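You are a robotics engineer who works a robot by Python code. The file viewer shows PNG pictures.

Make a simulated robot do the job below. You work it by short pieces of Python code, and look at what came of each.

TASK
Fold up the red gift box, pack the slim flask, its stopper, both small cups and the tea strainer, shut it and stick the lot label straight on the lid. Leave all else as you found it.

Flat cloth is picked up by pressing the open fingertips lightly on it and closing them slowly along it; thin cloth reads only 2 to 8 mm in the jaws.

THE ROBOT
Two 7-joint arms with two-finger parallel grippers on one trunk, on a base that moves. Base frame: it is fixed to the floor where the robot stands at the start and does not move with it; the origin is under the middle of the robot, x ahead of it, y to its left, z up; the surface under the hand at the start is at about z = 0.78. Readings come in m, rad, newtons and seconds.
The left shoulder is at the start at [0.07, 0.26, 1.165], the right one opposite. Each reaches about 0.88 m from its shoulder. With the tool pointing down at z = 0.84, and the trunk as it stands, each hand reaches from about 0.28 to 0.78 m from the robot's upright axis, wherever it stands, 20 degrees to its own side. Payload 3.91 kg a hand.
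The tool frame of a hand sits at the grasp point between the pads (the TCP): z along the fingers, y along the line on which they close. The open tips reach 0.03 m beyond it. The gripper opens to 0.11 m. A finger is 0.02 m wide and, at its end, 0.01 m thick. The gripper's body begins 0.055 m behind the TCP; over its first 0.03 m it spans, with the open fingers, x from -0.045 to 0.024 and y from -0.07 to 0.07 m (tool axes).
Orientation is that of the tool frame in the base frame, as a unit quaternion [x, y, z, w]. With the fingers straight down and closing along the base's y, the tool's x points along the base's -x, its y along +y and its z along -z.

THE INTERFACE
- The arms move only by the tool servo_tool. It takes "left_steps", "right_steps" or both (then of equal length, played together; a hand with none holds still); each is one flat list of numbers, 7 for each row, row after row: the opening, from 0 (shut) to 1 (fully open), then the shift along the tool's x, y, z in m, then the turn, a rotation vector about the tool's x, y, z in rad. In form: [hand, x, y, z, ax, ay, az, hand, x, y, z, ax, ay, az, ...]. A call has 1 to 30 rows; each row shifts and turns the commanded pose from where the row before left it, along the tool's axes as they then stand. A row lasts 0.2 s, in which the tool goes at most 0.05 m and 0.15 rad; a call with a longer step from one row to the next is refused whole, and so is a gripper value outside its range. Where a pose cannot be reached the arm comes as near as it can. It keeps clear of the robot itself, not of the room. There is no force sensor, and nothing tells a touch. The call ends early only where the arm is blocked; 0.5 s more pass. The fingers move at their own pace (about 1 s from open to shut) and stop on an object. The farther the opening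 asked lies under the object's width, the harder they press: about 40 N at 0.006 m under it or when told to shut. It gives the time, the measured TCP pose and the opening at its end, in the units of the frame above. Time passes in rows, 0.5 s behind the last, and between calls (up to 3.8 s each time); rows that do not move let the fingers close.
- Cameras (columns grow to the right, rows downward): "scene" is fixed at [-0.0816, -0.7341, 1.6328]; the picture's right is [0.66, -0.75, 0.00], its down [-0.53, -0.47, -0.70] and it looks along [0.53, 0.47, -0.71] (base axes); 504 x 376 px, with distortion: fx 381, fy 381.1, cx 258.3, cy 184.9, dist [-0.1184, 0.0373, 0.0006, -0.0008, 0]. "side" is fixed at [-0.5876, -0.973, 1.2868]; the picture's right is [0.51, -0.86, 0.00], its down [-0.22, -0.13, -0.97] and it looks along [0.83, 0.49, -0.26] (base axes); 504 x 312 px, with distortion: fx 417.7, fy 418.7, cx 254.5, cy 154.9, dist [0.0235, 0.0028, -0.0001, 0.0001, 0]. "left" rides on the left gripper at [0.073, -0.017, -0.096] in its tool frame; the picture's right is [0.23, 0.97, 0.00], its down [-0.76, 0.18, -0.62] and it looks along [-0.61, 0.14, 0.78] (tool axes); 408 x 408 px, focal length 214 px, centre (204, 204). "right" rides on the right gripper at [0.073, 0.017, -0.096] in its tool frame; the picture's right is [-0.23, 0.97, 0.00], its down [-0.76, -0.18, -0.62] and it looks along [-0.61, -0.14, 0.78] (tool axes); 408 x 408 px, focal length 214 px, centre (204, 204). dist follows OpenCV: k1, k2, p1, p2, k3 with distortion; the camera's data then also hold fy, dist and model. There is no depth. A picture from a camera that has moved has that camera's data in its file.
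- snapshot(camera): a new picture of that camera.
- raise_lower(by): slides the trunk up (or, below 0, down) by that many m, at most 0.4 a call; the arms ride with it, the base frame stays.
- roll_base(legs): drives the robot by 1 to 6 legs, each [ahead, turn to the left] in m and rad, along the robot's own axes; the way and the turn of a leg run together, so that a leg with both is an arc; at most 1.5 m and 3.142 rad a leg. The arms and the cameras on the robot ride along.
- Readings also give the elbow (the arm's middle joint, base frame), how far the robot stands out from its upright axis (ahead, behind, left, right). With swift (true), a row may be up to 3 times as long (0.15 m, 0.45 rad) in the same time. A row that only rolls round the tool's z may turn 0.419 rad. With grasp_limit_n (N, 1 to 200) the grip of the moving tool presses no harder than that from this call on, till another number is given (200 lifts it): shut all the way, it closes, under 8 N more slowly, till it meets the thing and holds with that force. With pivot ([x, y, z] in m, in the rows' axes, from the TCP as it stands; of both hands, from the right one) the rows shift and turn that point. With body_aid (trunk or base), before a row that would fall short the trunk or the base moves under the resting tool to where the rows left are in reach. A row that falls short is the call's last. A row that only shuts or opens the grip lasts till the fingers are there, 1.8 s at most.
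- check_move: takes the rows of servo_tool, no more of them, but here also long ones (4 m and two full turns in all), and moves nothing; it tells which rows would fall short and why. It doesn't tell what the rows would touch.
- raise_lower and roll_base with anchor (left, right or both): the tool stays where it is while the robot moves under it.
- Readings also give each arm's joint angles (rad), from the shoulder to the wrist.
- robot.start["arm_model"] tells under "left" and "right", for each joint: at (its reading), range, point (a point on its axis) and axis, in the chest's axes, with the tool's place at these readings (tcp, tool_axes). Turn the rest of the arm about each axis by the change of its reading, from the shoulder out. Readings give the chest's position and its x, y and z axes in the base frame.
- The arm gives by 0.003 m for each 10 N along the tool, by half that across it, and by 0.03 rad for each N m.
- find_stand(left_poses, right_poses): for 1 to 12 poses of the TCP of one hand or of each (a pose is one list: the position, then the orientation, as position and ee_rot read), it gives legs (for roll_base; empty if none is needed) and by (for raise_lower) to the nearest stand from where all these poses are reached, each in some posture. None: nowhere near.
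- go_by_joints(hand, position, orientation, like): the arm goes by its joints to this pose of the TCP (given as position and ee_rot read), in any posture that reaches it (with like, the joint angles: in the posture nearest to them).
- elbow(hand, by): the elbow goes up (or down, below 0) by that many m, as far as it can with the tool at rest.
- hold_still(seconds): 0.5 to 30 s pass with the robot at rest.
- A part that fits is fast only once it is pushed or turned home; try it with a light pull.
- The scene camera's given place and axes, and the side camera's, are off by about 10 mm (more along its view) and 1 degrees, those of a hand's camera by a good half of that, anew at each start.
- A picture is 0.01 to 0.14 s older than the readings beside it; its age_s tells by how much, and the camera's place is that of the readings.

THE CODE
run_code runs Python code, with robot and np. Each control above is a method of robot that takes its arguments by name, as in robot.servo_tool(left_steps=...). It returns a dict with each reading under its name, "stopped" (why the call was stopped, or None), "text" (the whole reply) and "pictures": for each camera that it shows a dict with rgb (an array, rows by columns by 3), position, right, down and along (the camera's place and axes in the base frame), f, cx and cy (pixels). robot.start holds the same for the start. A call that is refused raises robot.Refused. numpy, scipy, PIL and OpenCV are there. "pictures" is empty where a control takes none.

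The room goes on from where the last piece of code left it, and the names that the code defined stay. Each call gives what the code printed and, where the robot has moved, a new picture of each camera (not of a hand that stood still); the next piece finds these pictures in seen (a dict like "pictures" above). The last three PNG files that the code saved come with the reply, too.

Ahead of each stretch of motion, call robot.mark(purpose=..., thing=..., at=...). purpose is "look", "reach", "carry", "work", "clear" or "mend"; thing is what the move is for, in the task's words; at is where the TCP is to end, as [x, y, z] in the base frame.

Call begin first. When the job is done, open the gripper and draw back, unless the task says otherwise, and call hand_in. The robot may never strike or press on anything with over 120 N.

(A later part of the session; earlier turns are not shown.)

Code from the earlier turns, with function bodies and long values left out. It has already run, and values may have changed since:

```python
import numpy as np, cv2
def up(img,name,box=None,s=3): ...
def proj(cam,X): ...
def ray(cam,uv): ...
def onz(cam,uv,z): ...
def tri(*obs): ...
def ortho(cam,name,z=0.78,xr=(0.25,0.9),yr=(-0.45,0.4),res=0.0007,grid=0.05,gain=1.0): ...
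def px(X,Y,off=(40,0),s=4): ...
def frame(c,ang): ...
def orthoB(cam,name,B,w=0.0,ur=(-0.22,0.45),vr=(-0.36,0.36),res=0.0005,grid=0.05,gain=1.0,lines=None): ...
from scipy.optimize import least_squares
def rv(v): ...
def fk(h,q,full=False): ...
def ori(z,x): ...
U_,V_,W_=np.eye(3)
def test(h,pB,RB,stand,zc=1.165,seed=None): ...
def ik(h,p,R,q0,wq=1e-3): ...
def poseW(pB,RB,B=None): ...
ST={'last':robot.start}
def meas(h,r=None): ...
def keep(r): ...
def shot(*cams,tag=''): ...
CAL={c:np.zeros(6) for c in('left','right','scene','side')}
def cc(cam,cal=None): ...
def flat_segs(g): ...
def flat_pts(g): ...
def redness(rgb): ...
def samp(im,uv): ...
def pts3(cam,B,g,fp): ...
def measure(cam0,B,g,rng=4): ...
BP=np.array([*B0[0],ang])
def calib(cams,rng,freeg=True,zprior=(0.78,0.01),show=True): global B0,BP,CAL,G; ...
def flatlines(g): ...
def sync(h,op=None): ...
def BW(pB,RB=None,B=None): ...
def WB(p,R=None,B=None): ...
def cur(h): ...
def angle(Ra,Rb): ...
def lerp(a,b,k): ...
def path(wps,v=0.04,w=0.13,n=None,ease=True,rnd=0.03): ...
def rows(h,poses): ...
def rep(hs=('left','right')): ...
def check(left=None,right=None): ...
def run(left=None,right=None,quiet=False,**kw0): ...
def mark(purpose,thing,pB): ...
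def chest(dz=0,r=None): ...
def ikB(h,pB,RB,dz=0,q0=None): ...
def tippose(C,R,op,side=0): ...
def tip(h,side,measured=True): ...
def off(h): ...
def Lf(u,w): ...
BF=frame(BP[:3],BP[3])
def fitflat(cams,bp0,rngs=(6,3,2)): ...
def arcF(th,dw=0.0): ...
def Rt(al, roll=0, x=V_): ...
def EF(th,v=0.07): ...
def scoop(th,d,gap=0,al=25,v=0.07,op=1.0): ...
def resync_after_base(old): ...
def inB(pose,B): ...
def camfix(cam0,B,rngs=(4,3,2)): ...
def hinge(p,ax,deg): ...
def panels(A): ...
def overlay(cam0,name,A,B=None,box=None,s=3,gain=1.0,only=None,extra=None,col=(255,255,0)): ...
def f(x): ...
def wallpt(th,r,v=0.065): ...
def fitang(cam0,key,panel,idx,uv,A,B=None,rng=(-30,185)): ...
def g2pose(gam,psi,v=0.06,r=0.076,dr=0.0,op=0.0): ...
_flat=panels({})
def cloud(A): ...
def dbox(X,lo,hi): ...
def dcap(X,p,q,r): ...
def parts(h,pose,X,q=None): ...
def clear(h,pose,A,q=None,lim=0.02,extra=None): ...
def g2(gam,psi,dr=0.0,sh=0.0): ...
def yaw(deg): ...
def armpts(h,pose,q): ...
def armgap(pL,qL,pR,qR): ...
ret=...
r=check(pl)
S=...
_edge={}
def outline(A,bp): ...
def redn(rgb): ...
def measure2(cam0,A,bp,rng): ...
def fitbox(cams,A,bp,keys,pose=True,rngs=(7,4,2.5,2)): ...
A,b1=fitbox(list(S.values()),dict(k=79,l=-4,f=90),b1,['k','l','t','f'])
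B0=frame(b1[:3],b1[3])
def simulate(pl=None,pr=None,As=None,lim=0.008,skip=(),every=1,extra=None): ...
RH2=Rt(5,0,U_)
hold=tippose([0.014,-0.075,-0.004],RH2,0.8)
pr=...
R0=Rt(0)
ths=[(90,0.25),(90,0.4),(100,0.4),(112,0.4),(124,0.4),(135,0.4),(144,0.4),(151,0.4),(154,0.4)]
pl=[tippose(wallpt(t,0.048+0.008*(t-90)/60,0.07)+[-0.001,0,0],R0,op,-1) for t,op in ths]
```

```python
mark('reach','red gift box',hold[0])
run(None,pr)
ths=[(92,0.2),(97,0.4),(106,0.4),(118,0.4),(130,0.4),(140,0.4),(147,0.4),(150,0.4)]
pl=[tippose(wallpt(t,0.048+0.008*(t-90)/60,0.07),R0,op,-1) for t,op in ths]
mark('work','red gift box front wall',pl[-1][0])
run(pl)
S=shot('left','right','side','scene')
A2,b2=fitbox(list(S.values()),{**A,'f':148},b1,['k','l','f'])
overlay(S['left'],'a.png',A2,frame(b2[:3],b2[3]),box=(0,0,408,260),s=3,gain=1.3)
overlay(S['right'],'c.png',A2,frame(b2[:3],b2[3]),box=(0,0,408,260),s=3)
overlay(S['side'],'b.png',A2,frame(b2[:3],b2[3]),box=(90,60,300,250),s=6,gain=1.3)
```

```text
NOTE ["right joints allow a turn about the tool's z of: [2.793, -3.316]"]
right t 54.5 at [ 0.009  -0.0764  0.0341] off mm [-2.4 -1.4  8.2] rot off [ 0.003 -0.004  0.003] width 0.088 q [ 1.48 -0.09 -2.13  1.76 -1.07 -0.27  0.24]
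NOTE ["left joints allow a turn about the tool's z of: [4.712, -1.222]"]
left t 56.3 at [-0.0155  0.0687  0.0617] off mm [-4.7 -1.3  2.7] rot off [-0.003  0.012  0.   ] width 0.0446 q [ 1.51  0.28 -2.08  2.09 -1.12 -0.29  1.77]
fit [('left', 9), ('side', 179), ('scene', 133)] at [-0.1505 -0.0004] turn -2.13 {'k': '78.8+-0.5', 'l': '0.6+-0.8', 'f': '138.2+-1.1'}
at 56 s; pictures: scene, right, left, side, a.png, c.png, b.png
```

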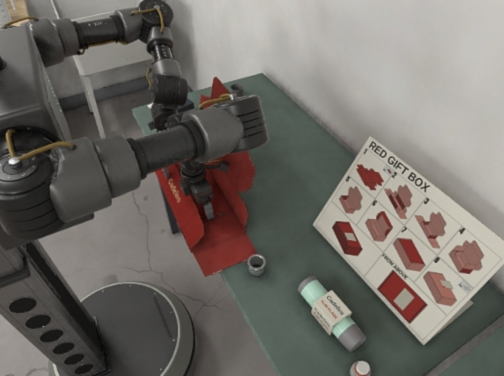

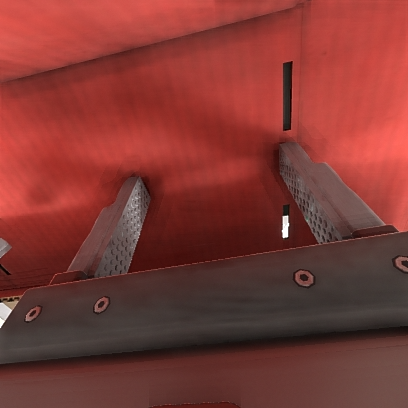

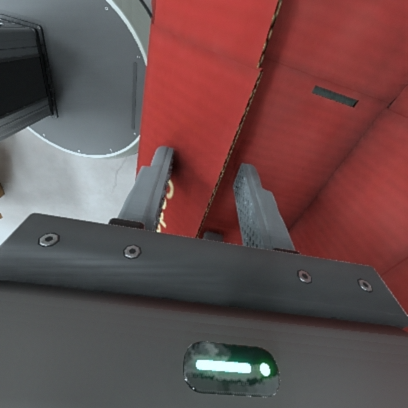

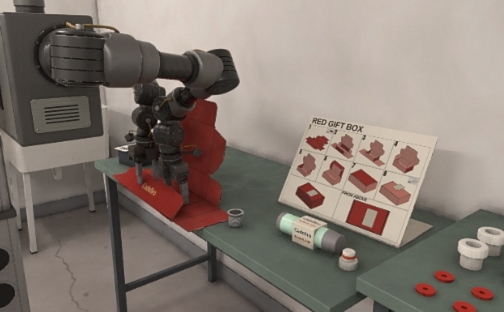

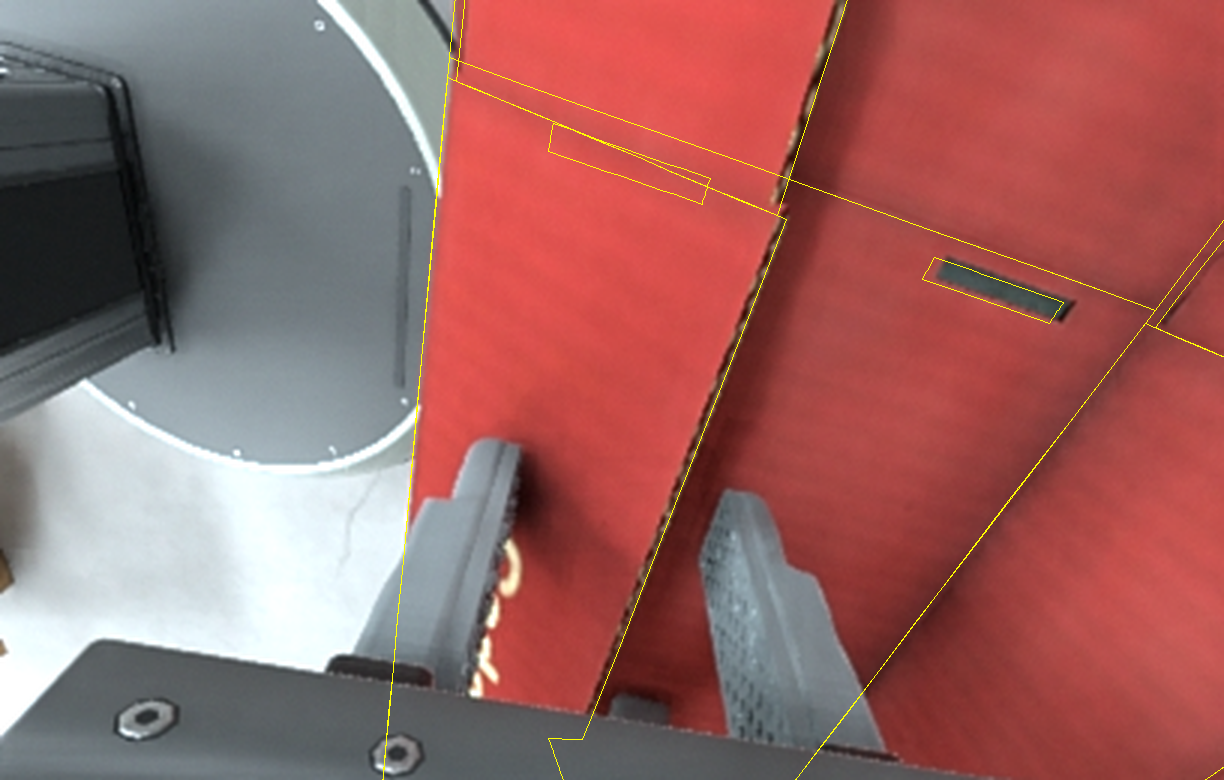

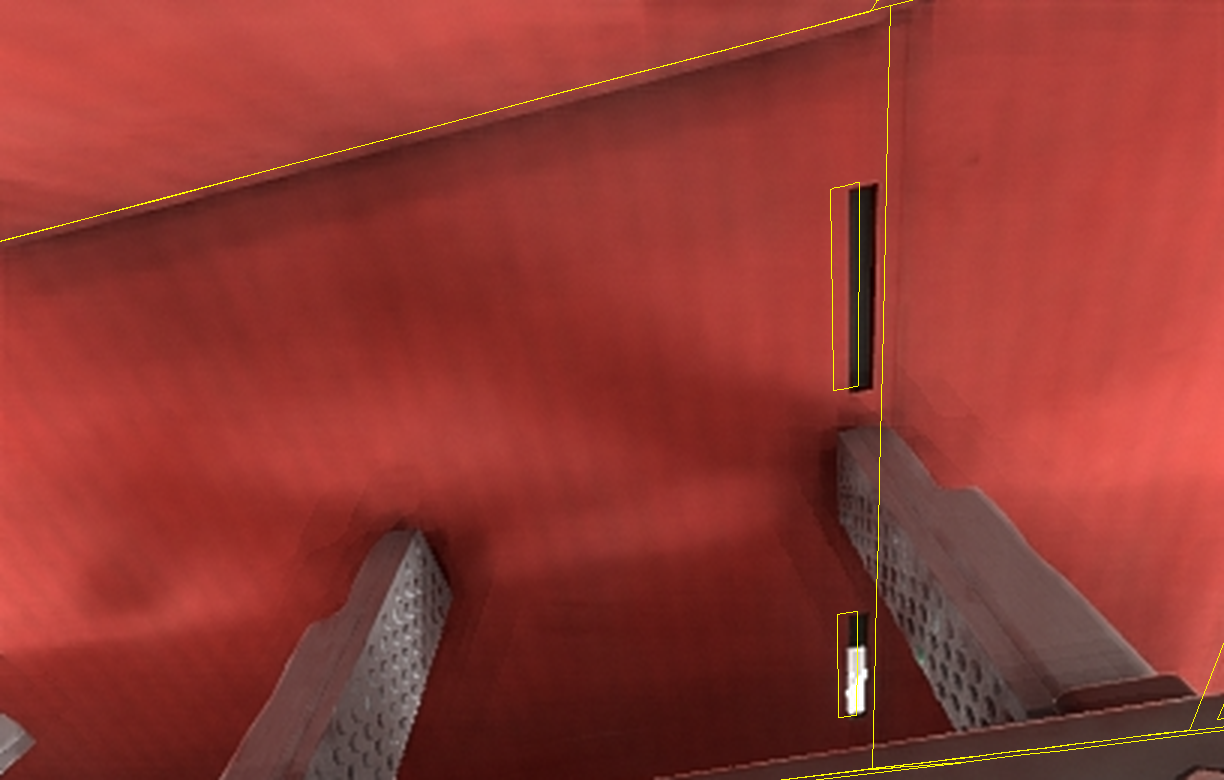

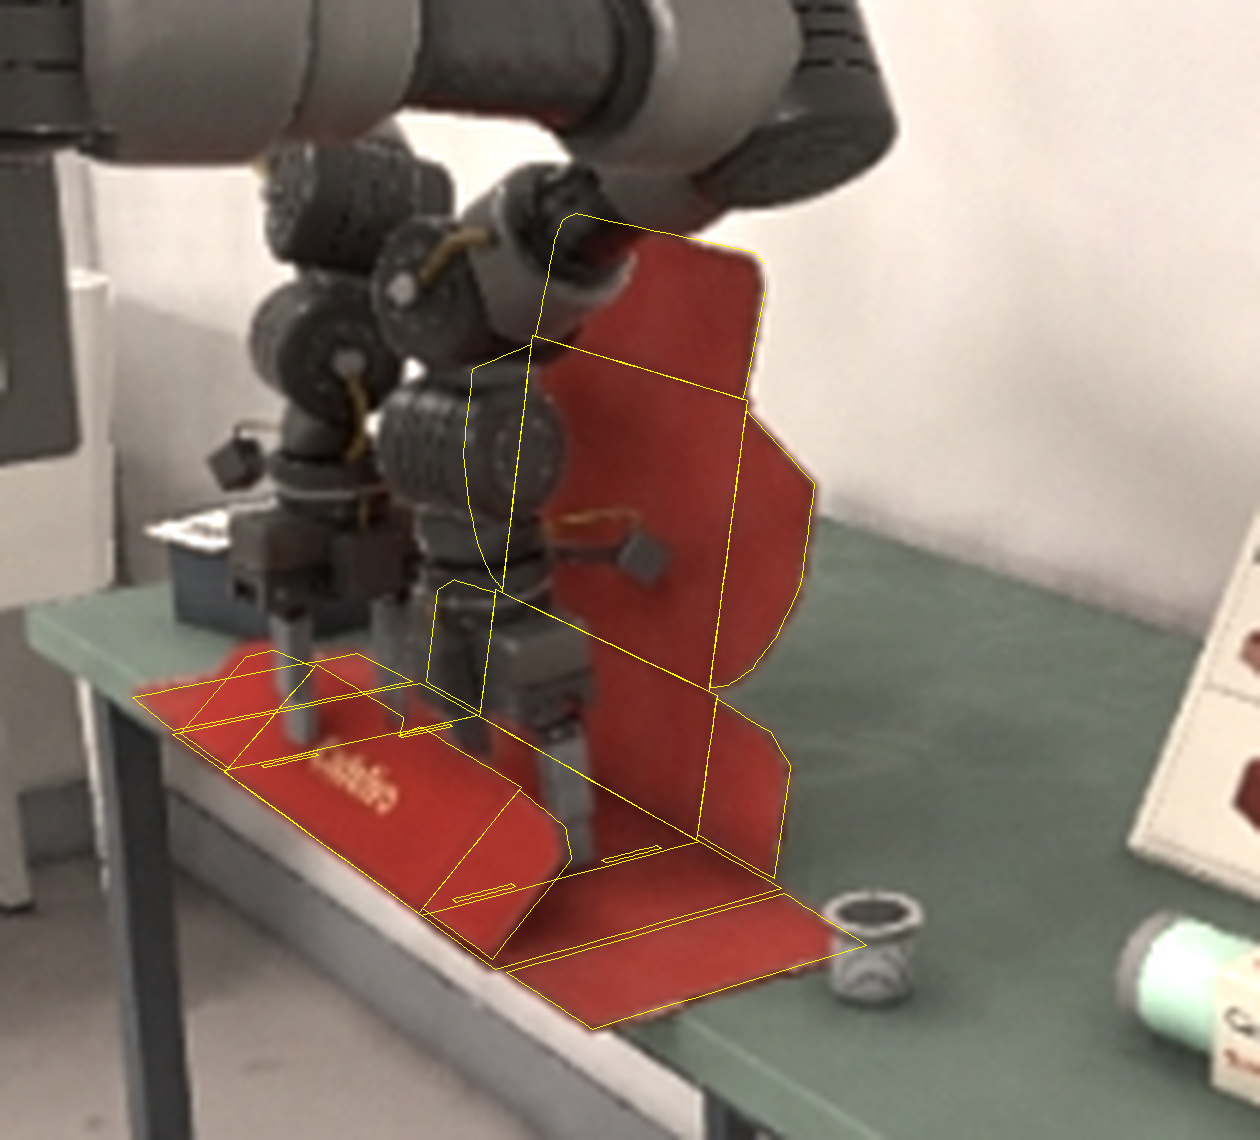

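```python
A,b1=A2,b2;B0=frame(b1[:3],b1[3]);rep()
c0=cur('left')
pl=[(c0[0]+np.array([0.006,0,-0.011])*k,c0[1],0.4) for k in(0.5,1,1)]
mark('work','red gift box front wall',pl[-1][0])
run(pl)
S=shot('left','side','scene')
A2,b2=fitbox(list(S.values()),{**A,'f':148},b1,['k','l','f'])
overlay(S['left'],'a.png',A2,frame(b2[:3],b2[3]),box=(0,0,408,260),s=3,gain=1.3)
overlay(S['side'],'b.png',A2,frame(b2[:3],b2[3]),box=(90,120,300,250),s=6,gain=1.3)
```

```text
left t 56.3 at [-0.0286  0.0653  0.0617] off mm [-4.7 -1.5  2.7] rot off [-0.004  0.012  0.   ] width 0.0446 q [ 1.51  0.28 -2.08  2.09 -1.12 -0.29  1.77]
right t 56.3 at [ 0.0054 -0.0768  0.033 ] off mm [0.2 0.1 7.1] rot off [-0.003 -0.013 -0.012] width 0.0877 q [ 1.49 -0.09 -2.13  1.76 -1.07 -0.27  0.26]
NOTE ["left joints allow a turn about the tool's z of: [4.712, -1.222]"]
left t 57.2 at [-0.0243  0.0656  0.0595] off mm [-6.4 -1.2 11.5] rot off [-0.009  0.027 -0.004] width 0.0451 q [ 1.5   0.29 -2.08  2.05 -1.11 -0.26  1.72]
fit [('left', 10), ('side', 172), ('scene', 139)] at [-0.1505 -0.0005] turn -2.21 {'k': '78.7+-0.5', 'l': '0.9+-0.8', 'f': '142.1+-1.0'}
at 57 s; pictures: scene, left, side, a.png, b.png
```

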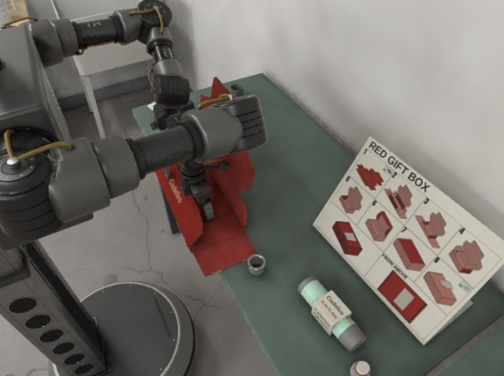

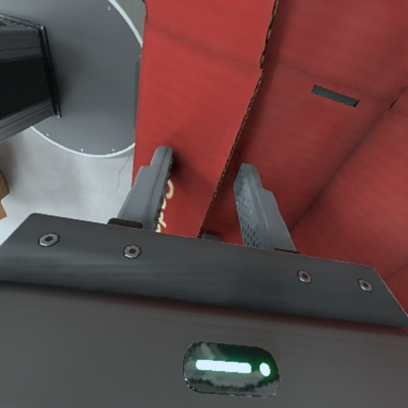

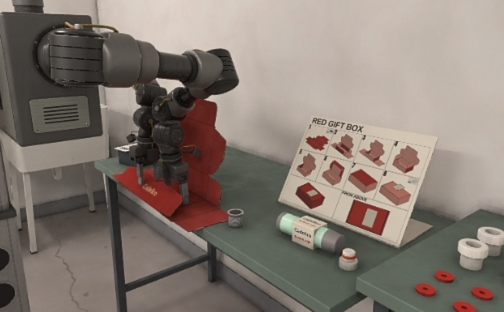

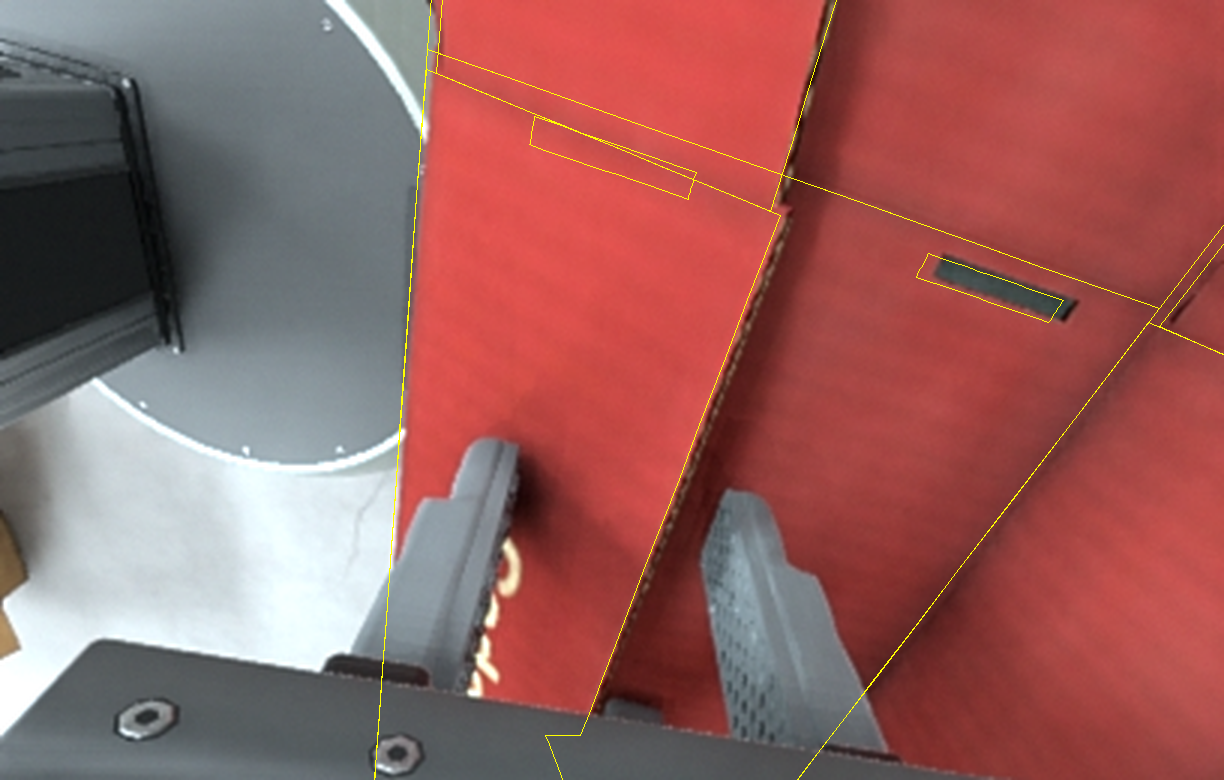

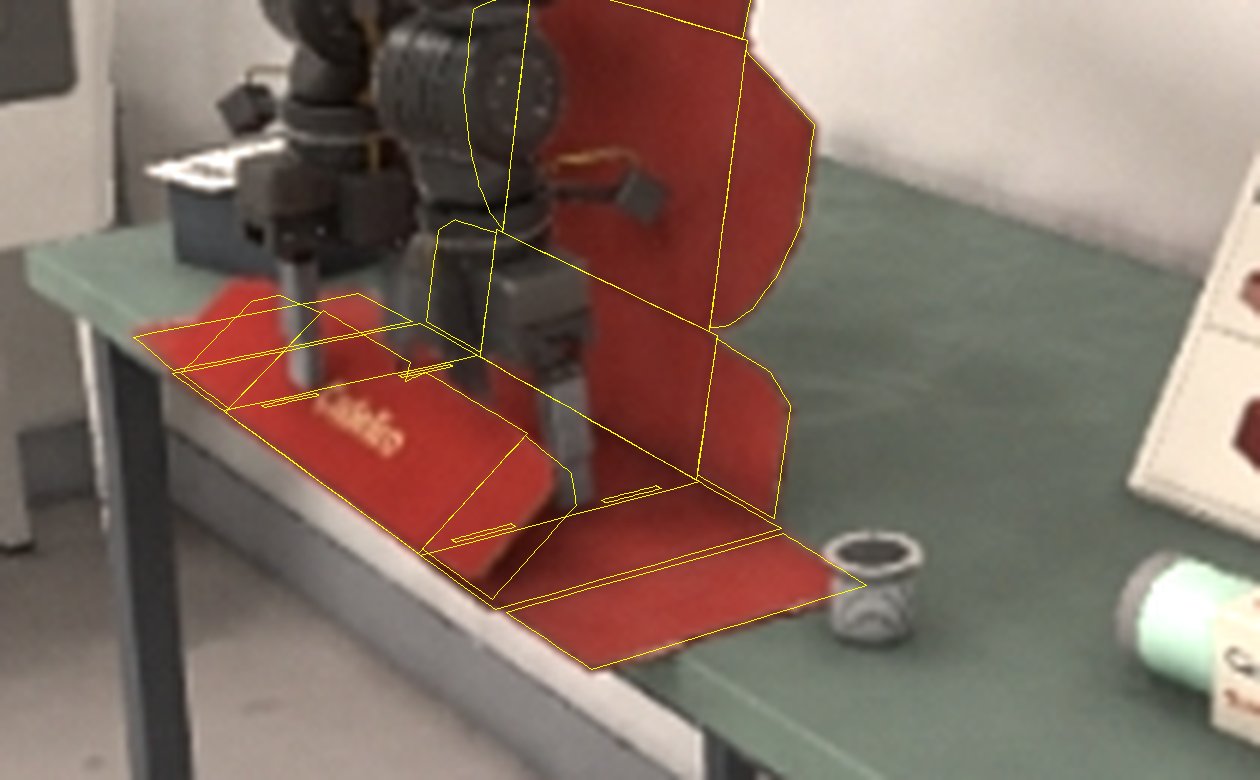

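```python
A,b1=A2,b2;B0=frame(b1[:3],b1[3]);R0=Rt(0)
pl=[tippose(wallpt(t,r,0.067)+[-0.002,0,0],R0,0.4,-1) for t,r in((138,0.047),(120,0.050),(100,0.056),(82,0.066))]
pl+=path([pl[-1],([-0.088,0.10,0.128],R0,0.4),([-0.125,0.18,0.125],R0,0.0)],v=0.035,rnd=0.015)
r=check(pl)
if 'short' not in r['text']:
    mark('reach','red gift box left front ear',pl[-1][0])
    run(pl)
    S=shot('left','side','scene','right')
    A,b1=fitbox(list(S.values()),{**A,'f':84},b1,['k','l','f','efL','efR']);B0=frame(b1[:3],b1[3])
    overlay(S['left'],'a.png',A,box=(0,0,408,260),s=3,gain=1.3)
    overlay(S['side'],'b.png',A,box=(90,60,300,250),s=6,gain=1.3)
```

```text
CHECK: left hand would fall short: row 7, 8, 9 (row 7: joint 3, 4 at its end (1 is at the shoulder); short by 0.004 m and 0.0 rad; the last pose is in reach with the trunk moved by 0.05 m; with body_aid the robot looks for a place from which the rows are in reach)
at 57 s; pictures: scene, side
```

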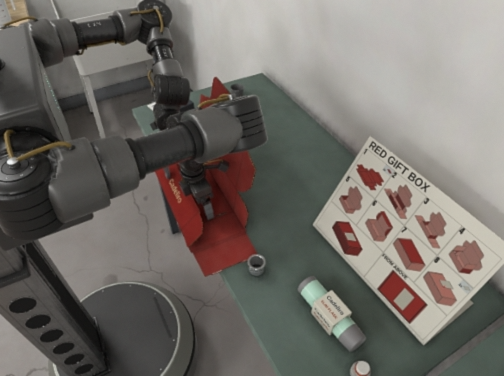

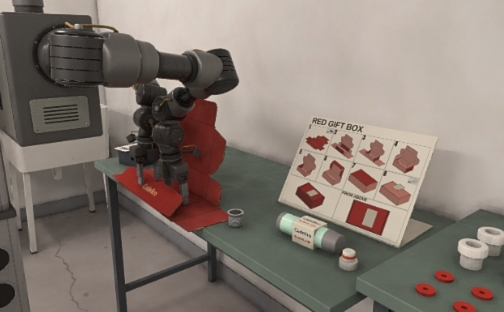

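```python
pl=[tippose(wallpt(t,r,0.067)+[-0.002,0,0],R0,op,-1) for t,r,op in((138,0.047,0.4),(120,0.049,0.45),(100,0.050,0.5),(75,0.052,0.55))]
pl+=path([pl[-1],([-0.09,0.10,0.085],R0,0.6),([-0.09,0.15,0.08],R0,0.6)],v=0.035,rnd=0.015)
r=check(pl)
if 'short' not in r['text']:
    mark('reach','red gift box left front ear',pl[-1][0])
    run(pl)
    S=shot('left','side','scene','right')
    A,b1=fitbox(list(S.values()),{**A,'f':84},b1,['k','l','f','efL','efR']);B0=frame(b1[:3],b1[3])
    overlay(S['left'],'a.png',A,box=(0,0,408,260),s=3,gain=1.3)
    overlay(S['side'],'b.png',A,box=(90,60,300,250),s=6,gain=1.3)
```

```text
CHECK: every row is in reach
NOTE ["left joints allow a turn about the tool's z of: [4.712, -1.222]"]
left t 59.8 at [-0.0925  0.1484  0.0792] off mm [-2.5 -1.6 -0.8] rot off [ 0.001 -0.003  0.001] width 0.0656 q [ 1.52  0.48 -2.17  2.39 -1.15 -0.48  1.79]
fit [('left', 35), ('side', 171), ('scene', 126), ('right', 8)] at [-0.1501 -0.0003] turn -2.21 {'k': '79.1+-0.5', 'l': '0.3+-0.8', 'f': '81.8+-0.3', 'efL': '-0.1+-0.3', 'efR': '-1.5+-0.6'}
at 60 s; pictures: scene, left, side, a.png, b.png
```

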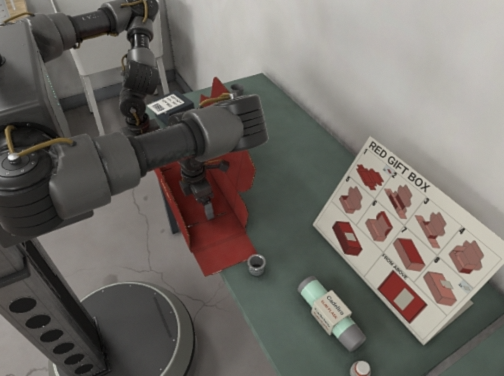

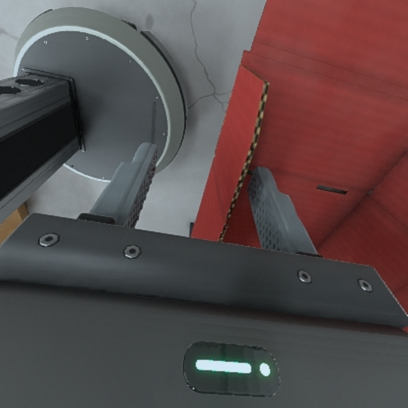

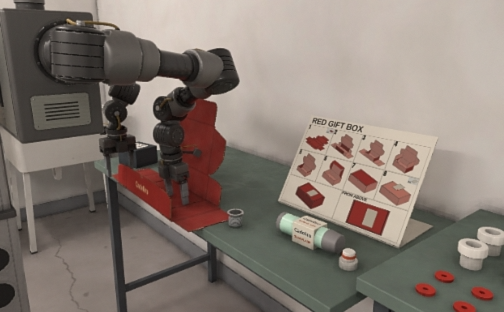

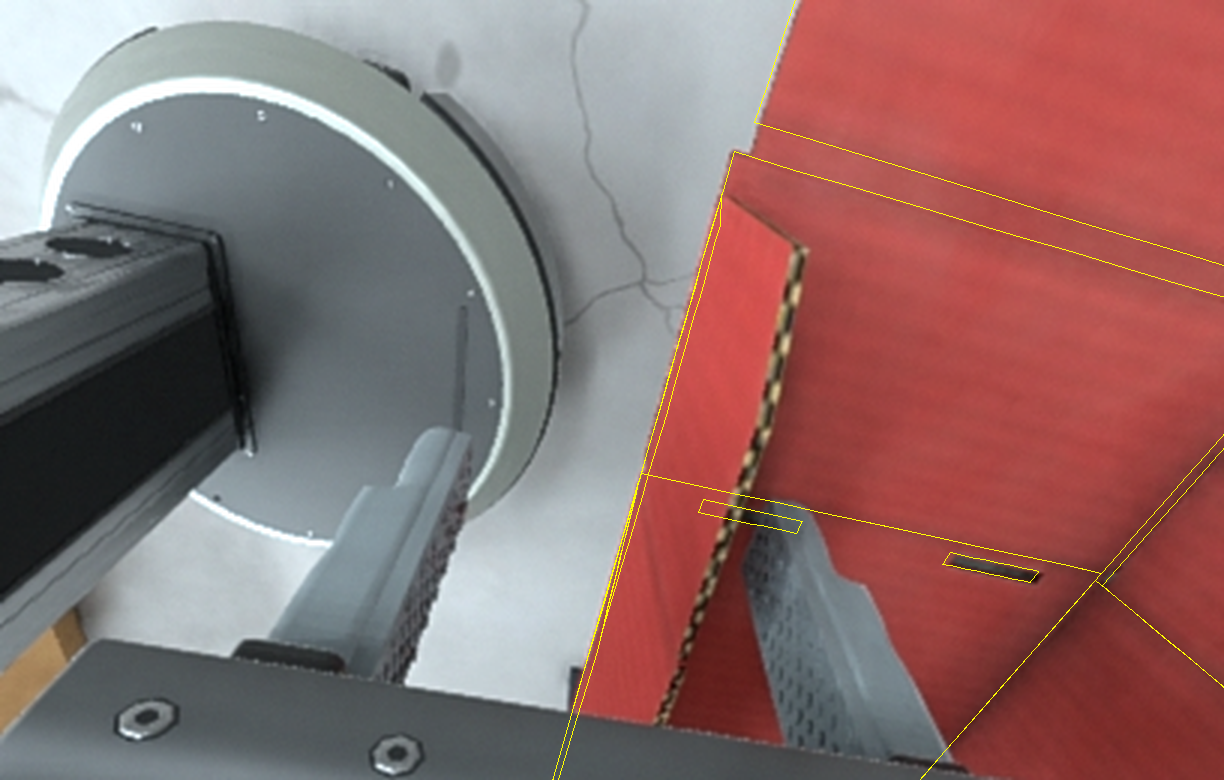

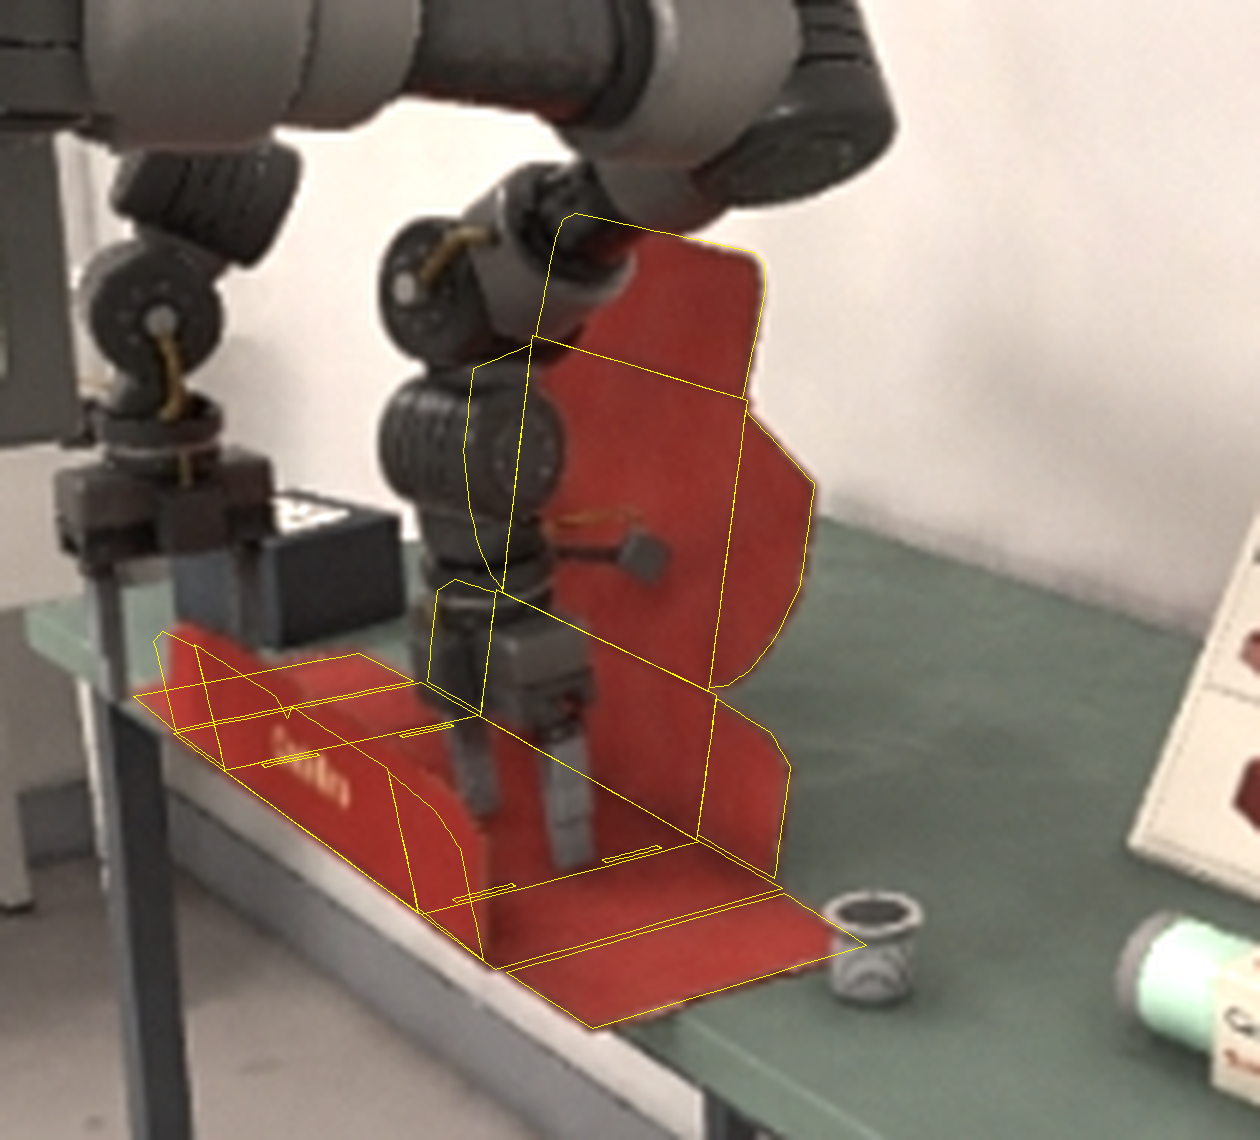

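```python
S=shot('left','side','scene','right')
print(fitang(S['left'],'f','efL',2,px(800,248,(0,0),3),A,rng=(70,110)),fitang(S['left'],'f','f',(4,5),px(663,720,(0,0),3),A,rng=(70,110)))
A,b1=fitbox([S['side'],S['scene']],{**A,'f':93,'efL':0,'efR':0},b1,['k','l','f','efR'],rngs=(3,2.5,2));B0=frame(b1[:3],b1[3])
overlay(S['left'],'a.png',A,box=(0,0,408,260),s=3,gain=1.3)
overlay(S['side'],'b.png',A,box=(90,120,300,250),s=6,gain=1.3)
overlay(S['scene'],'c.png',A,box=(130,120,300,290),s=6,gain=1.3)
```

```text
(np.float64(94.0), np.float64(0.3)) (np.float64(95.5), np.float64(0.2))
fit [('side', 188), ('scene', 124)] at [-0.1512 -0.0005] turn -2.12 {'k': '78.3+-0.6', 'l': '1.2+-0.8', 'f': '95.6+-0.7', 'efR': '-3.7+-0.8'}
at 60 s; pictures: a.png, b.png, c.png
```

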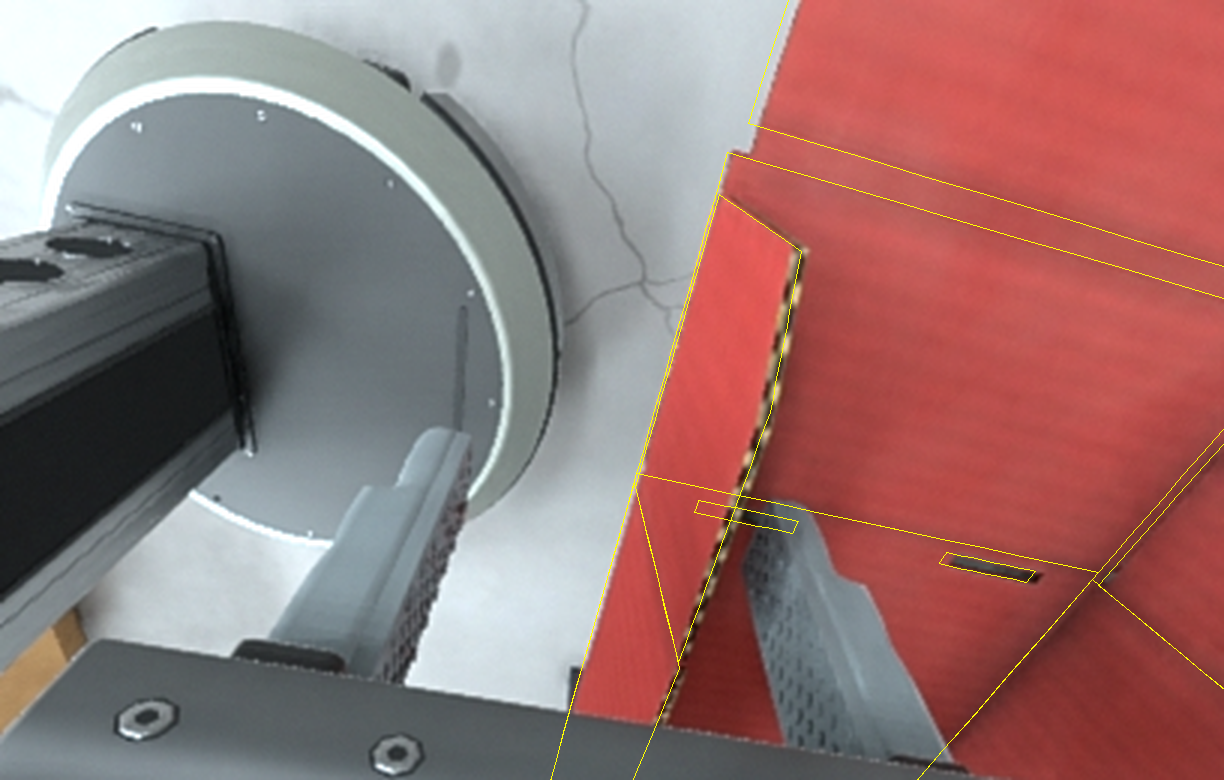

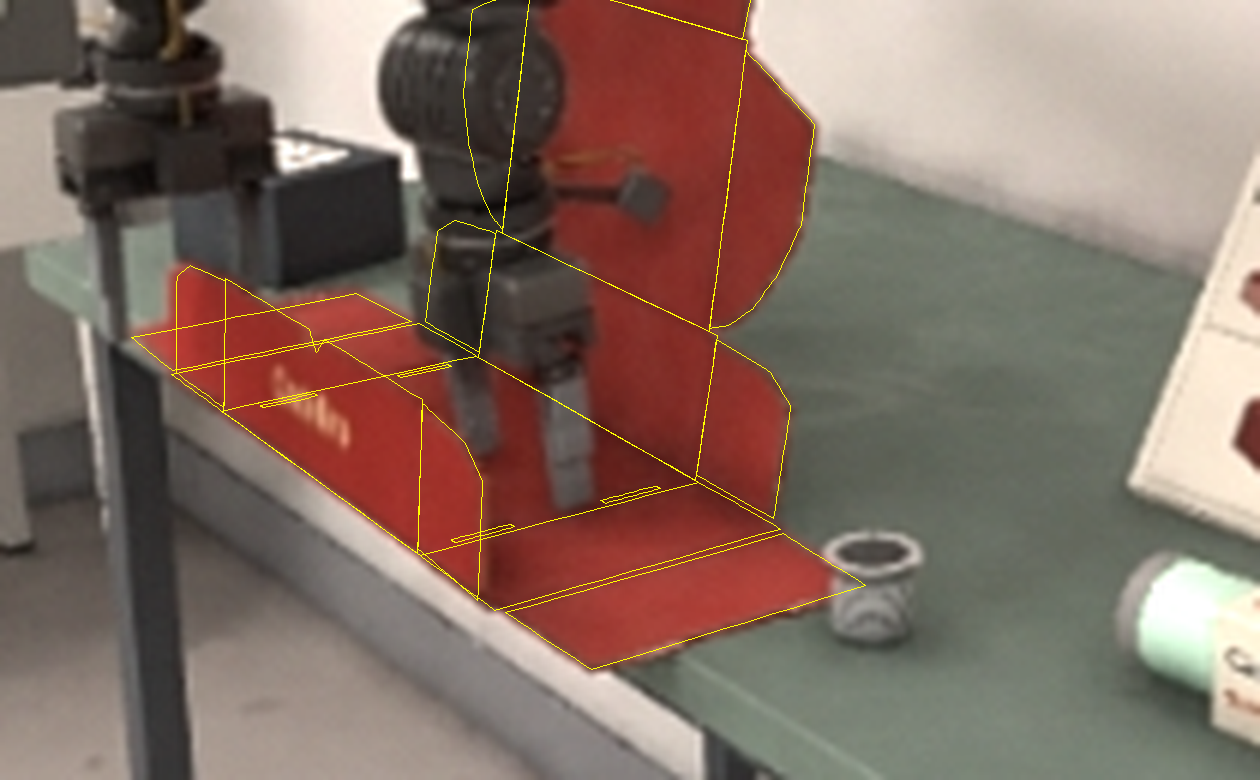

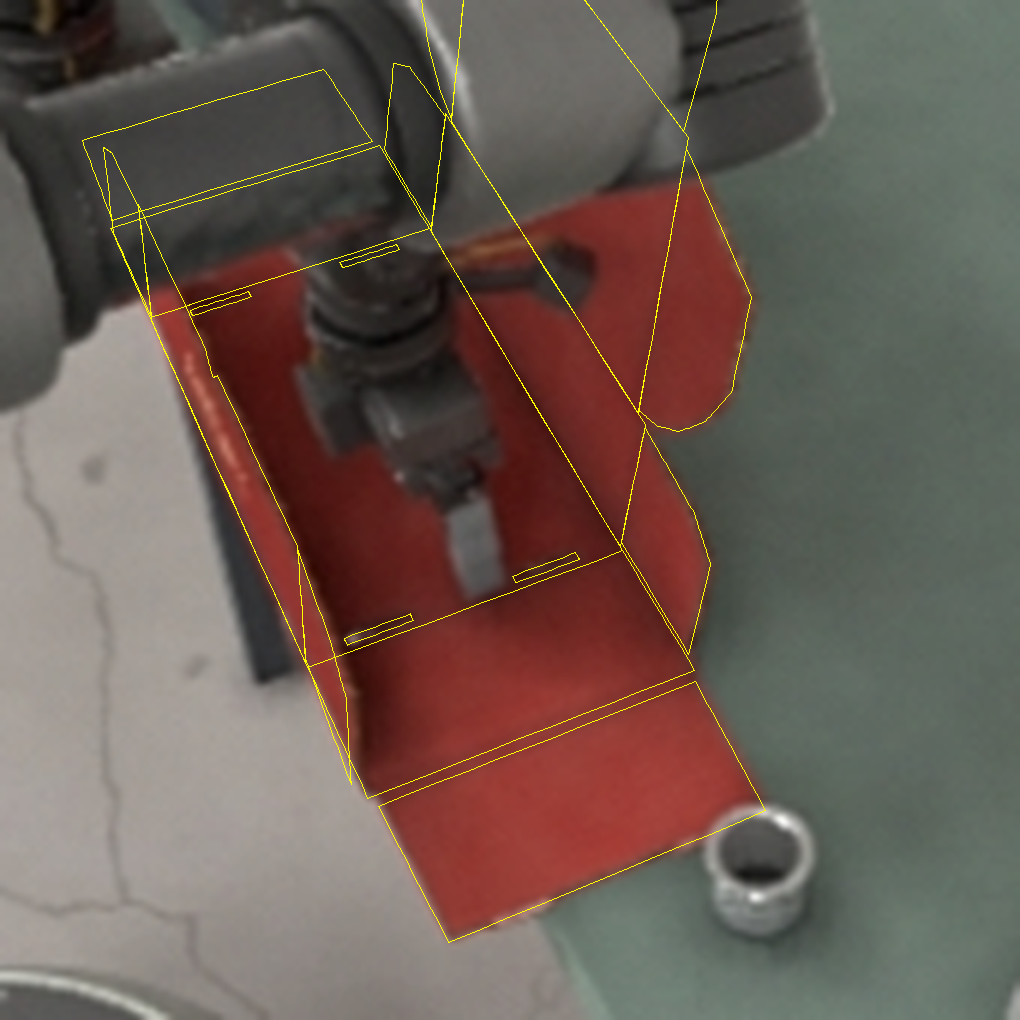

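```python
A['efR']=0;c0=cur('left')
def farpad(t,r,op,v=0.112,al=0): 
    R=Rt(al);return tippose(wallpt(t,r,v)+[0.002,0,0.001],R,op,+1)
pl=[farpad(105,0.052,0.45,0.128),farpad(88,0.055,0.35),farpad(70,0.056,0.35),farpad(54,0.056,0.35),farpad(43,0.056,0.35),farpad(40,0.056,0.35),farpad(55,0.056,0.35),farpad(80,0.054,0.4),farpad(105,0.052,0.5,0.125),([-0.088,0.16,0.075],R0,0.55)]
pl=[(np.array(p[0]),p[1],p[2]) for p in pl]
r=check(pl)
if 'short' not in r['text']:
    mark('mend','red gift box front wall',pl[5][0])
    run(pl)
    S=shot('left','side','scene')
    A,b1=fitbox([S['side'],S['scene']],{**A,'f':87},b1,['k','l','f']);B0=frame(b1[:3],b1[3])
    overlay(S['left'],'a.png',A,box=(0,0,408,260),s=3,gain=1.3)
    overlay(S['side'],'b.png',A,box=(90,120,300,250),s=6,gain=1.3)
```

```text
CHECK: every row is in reach
NOTE ["left joints allow a turn about the tool's z of: [4.712, -1.222]"]
left t 62.3 at [-0.0889  0.1594  0.0737] off mm [-0.9 -0.6 -1.3] rot off [-0.004 -0.002 -0.   ] width 0.0606 q [ 1.51  0.53 -2.17  2.39 -1.14 -0.48  1.73]
fit [('side', 185), ('scene', 85)] at [-1.514e-01 -1.000e-04] turn -1.78 {'k': '78.9+-0.6', 'l': '0.6+-0.8', 'f': '95.6+-1.4'}
at 62 s; pictures: scene, left, side, a.png, b.png
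```

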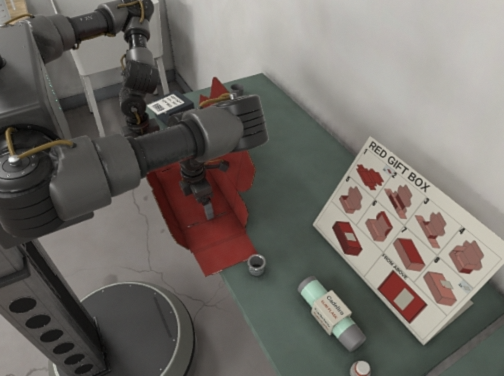

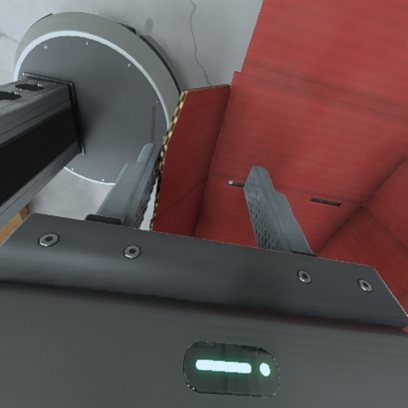

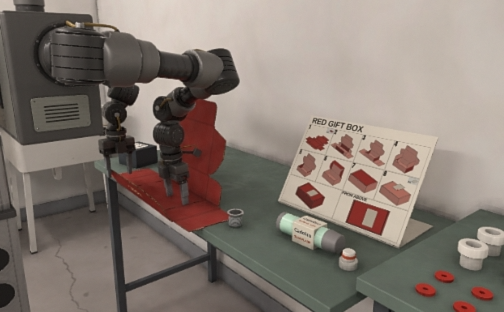

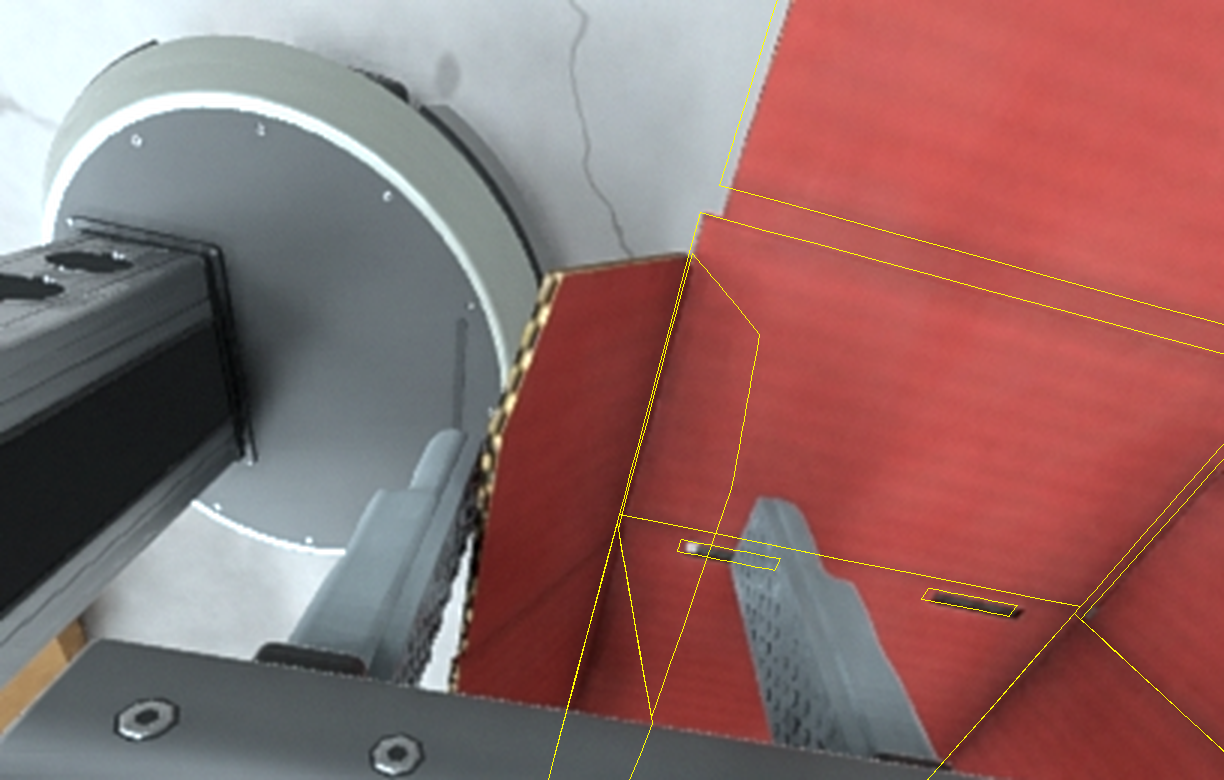

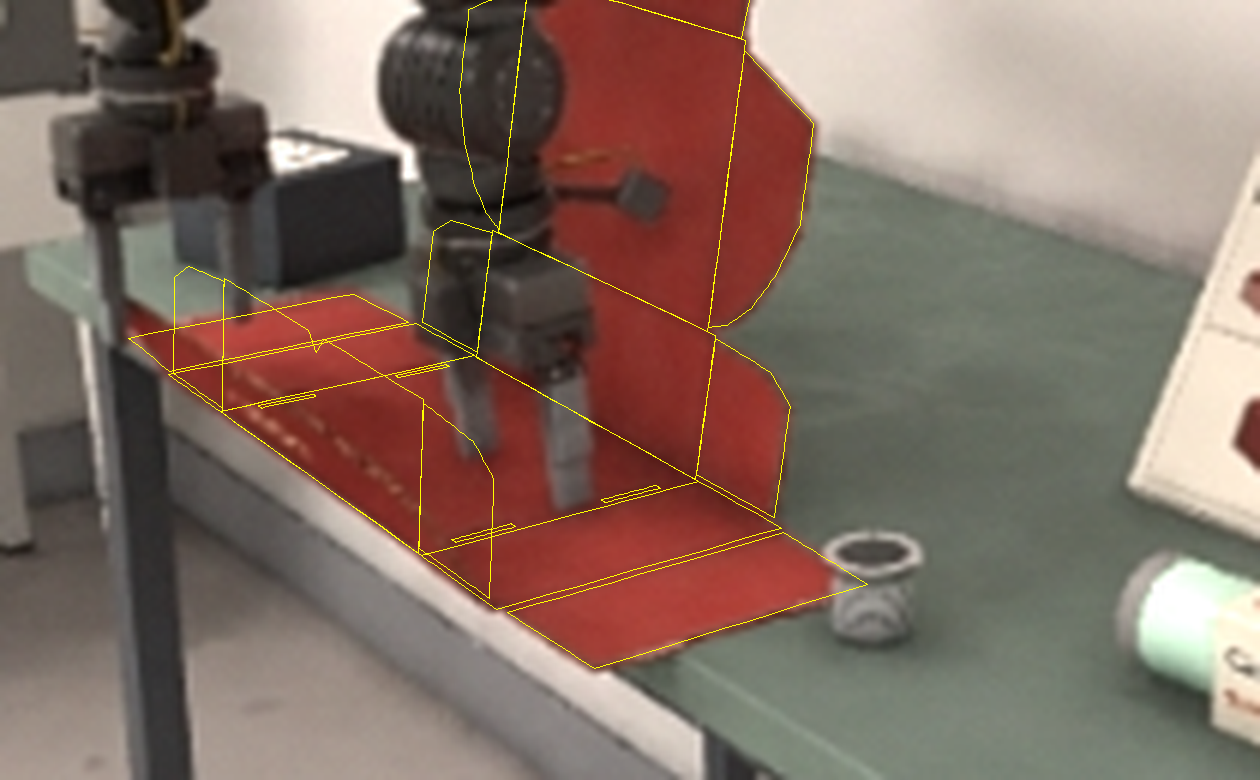

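```python
print(fitang(S['left'],'f','efL',2,px(550,276,(0,0),3),A,rng=(40,110)))
def nearpad(t,r,op,v=0.112,al=0):
    R=Rt(al);return tippose(wallpt(t,r,v)+[-0.0005,0,0],R,op,-1)
pl=[([-0.092,0.135,0.076],R0,0.55),([-0.088,0.115,0.076],R0,0.55),nearpad(78,0.075,0.55),nearpad(86,0.075,0.55),nearpad(90,0.075,0.55),nearpad(90,0.075,0.55)]
pl=[(np.array([p[0][0],p[0][1],0.076]),p[1],p[2]) for p in pl]
pl+=[(np.array([-0.075,0.118,0.076]),R0,0.55),(np.array([-0.088,0.14,0.074]),R0,0.55),(np.array([-0.090,0.16,0.072]),R0,0.55)]
r=check(pl)
if 'short' not in r['text']:
    mark('mend','red gift box front wall',pl[5][0])
    run(pl)
    S=shot('left','side','scene')
    A['f']=87
    overlay(S['left'],'a.png',A,box=(0,0,408,260),s=3,gain=1.3)
    overlay(S['side'],'b.png',A,box=(90,120,300,250),s=6,gain=1.3)
```

```text
(np.float64(62.75), np.float64(1.4))
CHECK: every row is in reach
NOTE ["left joints allow a turn about the tool's z of: [4.712, -1.222]"]
left t 64.7 at [-0.0907  0.1599  0.0713] off mm [-0.7 -0.1 -0.7] rot off [-0.001 -0.002  0.001] width 0.0606 q [ 1.5   0.53 -2.17  2.39 -1.15 -0.49  1.75]
at 65 s; pictures: scene, side, a.png, b.png
```

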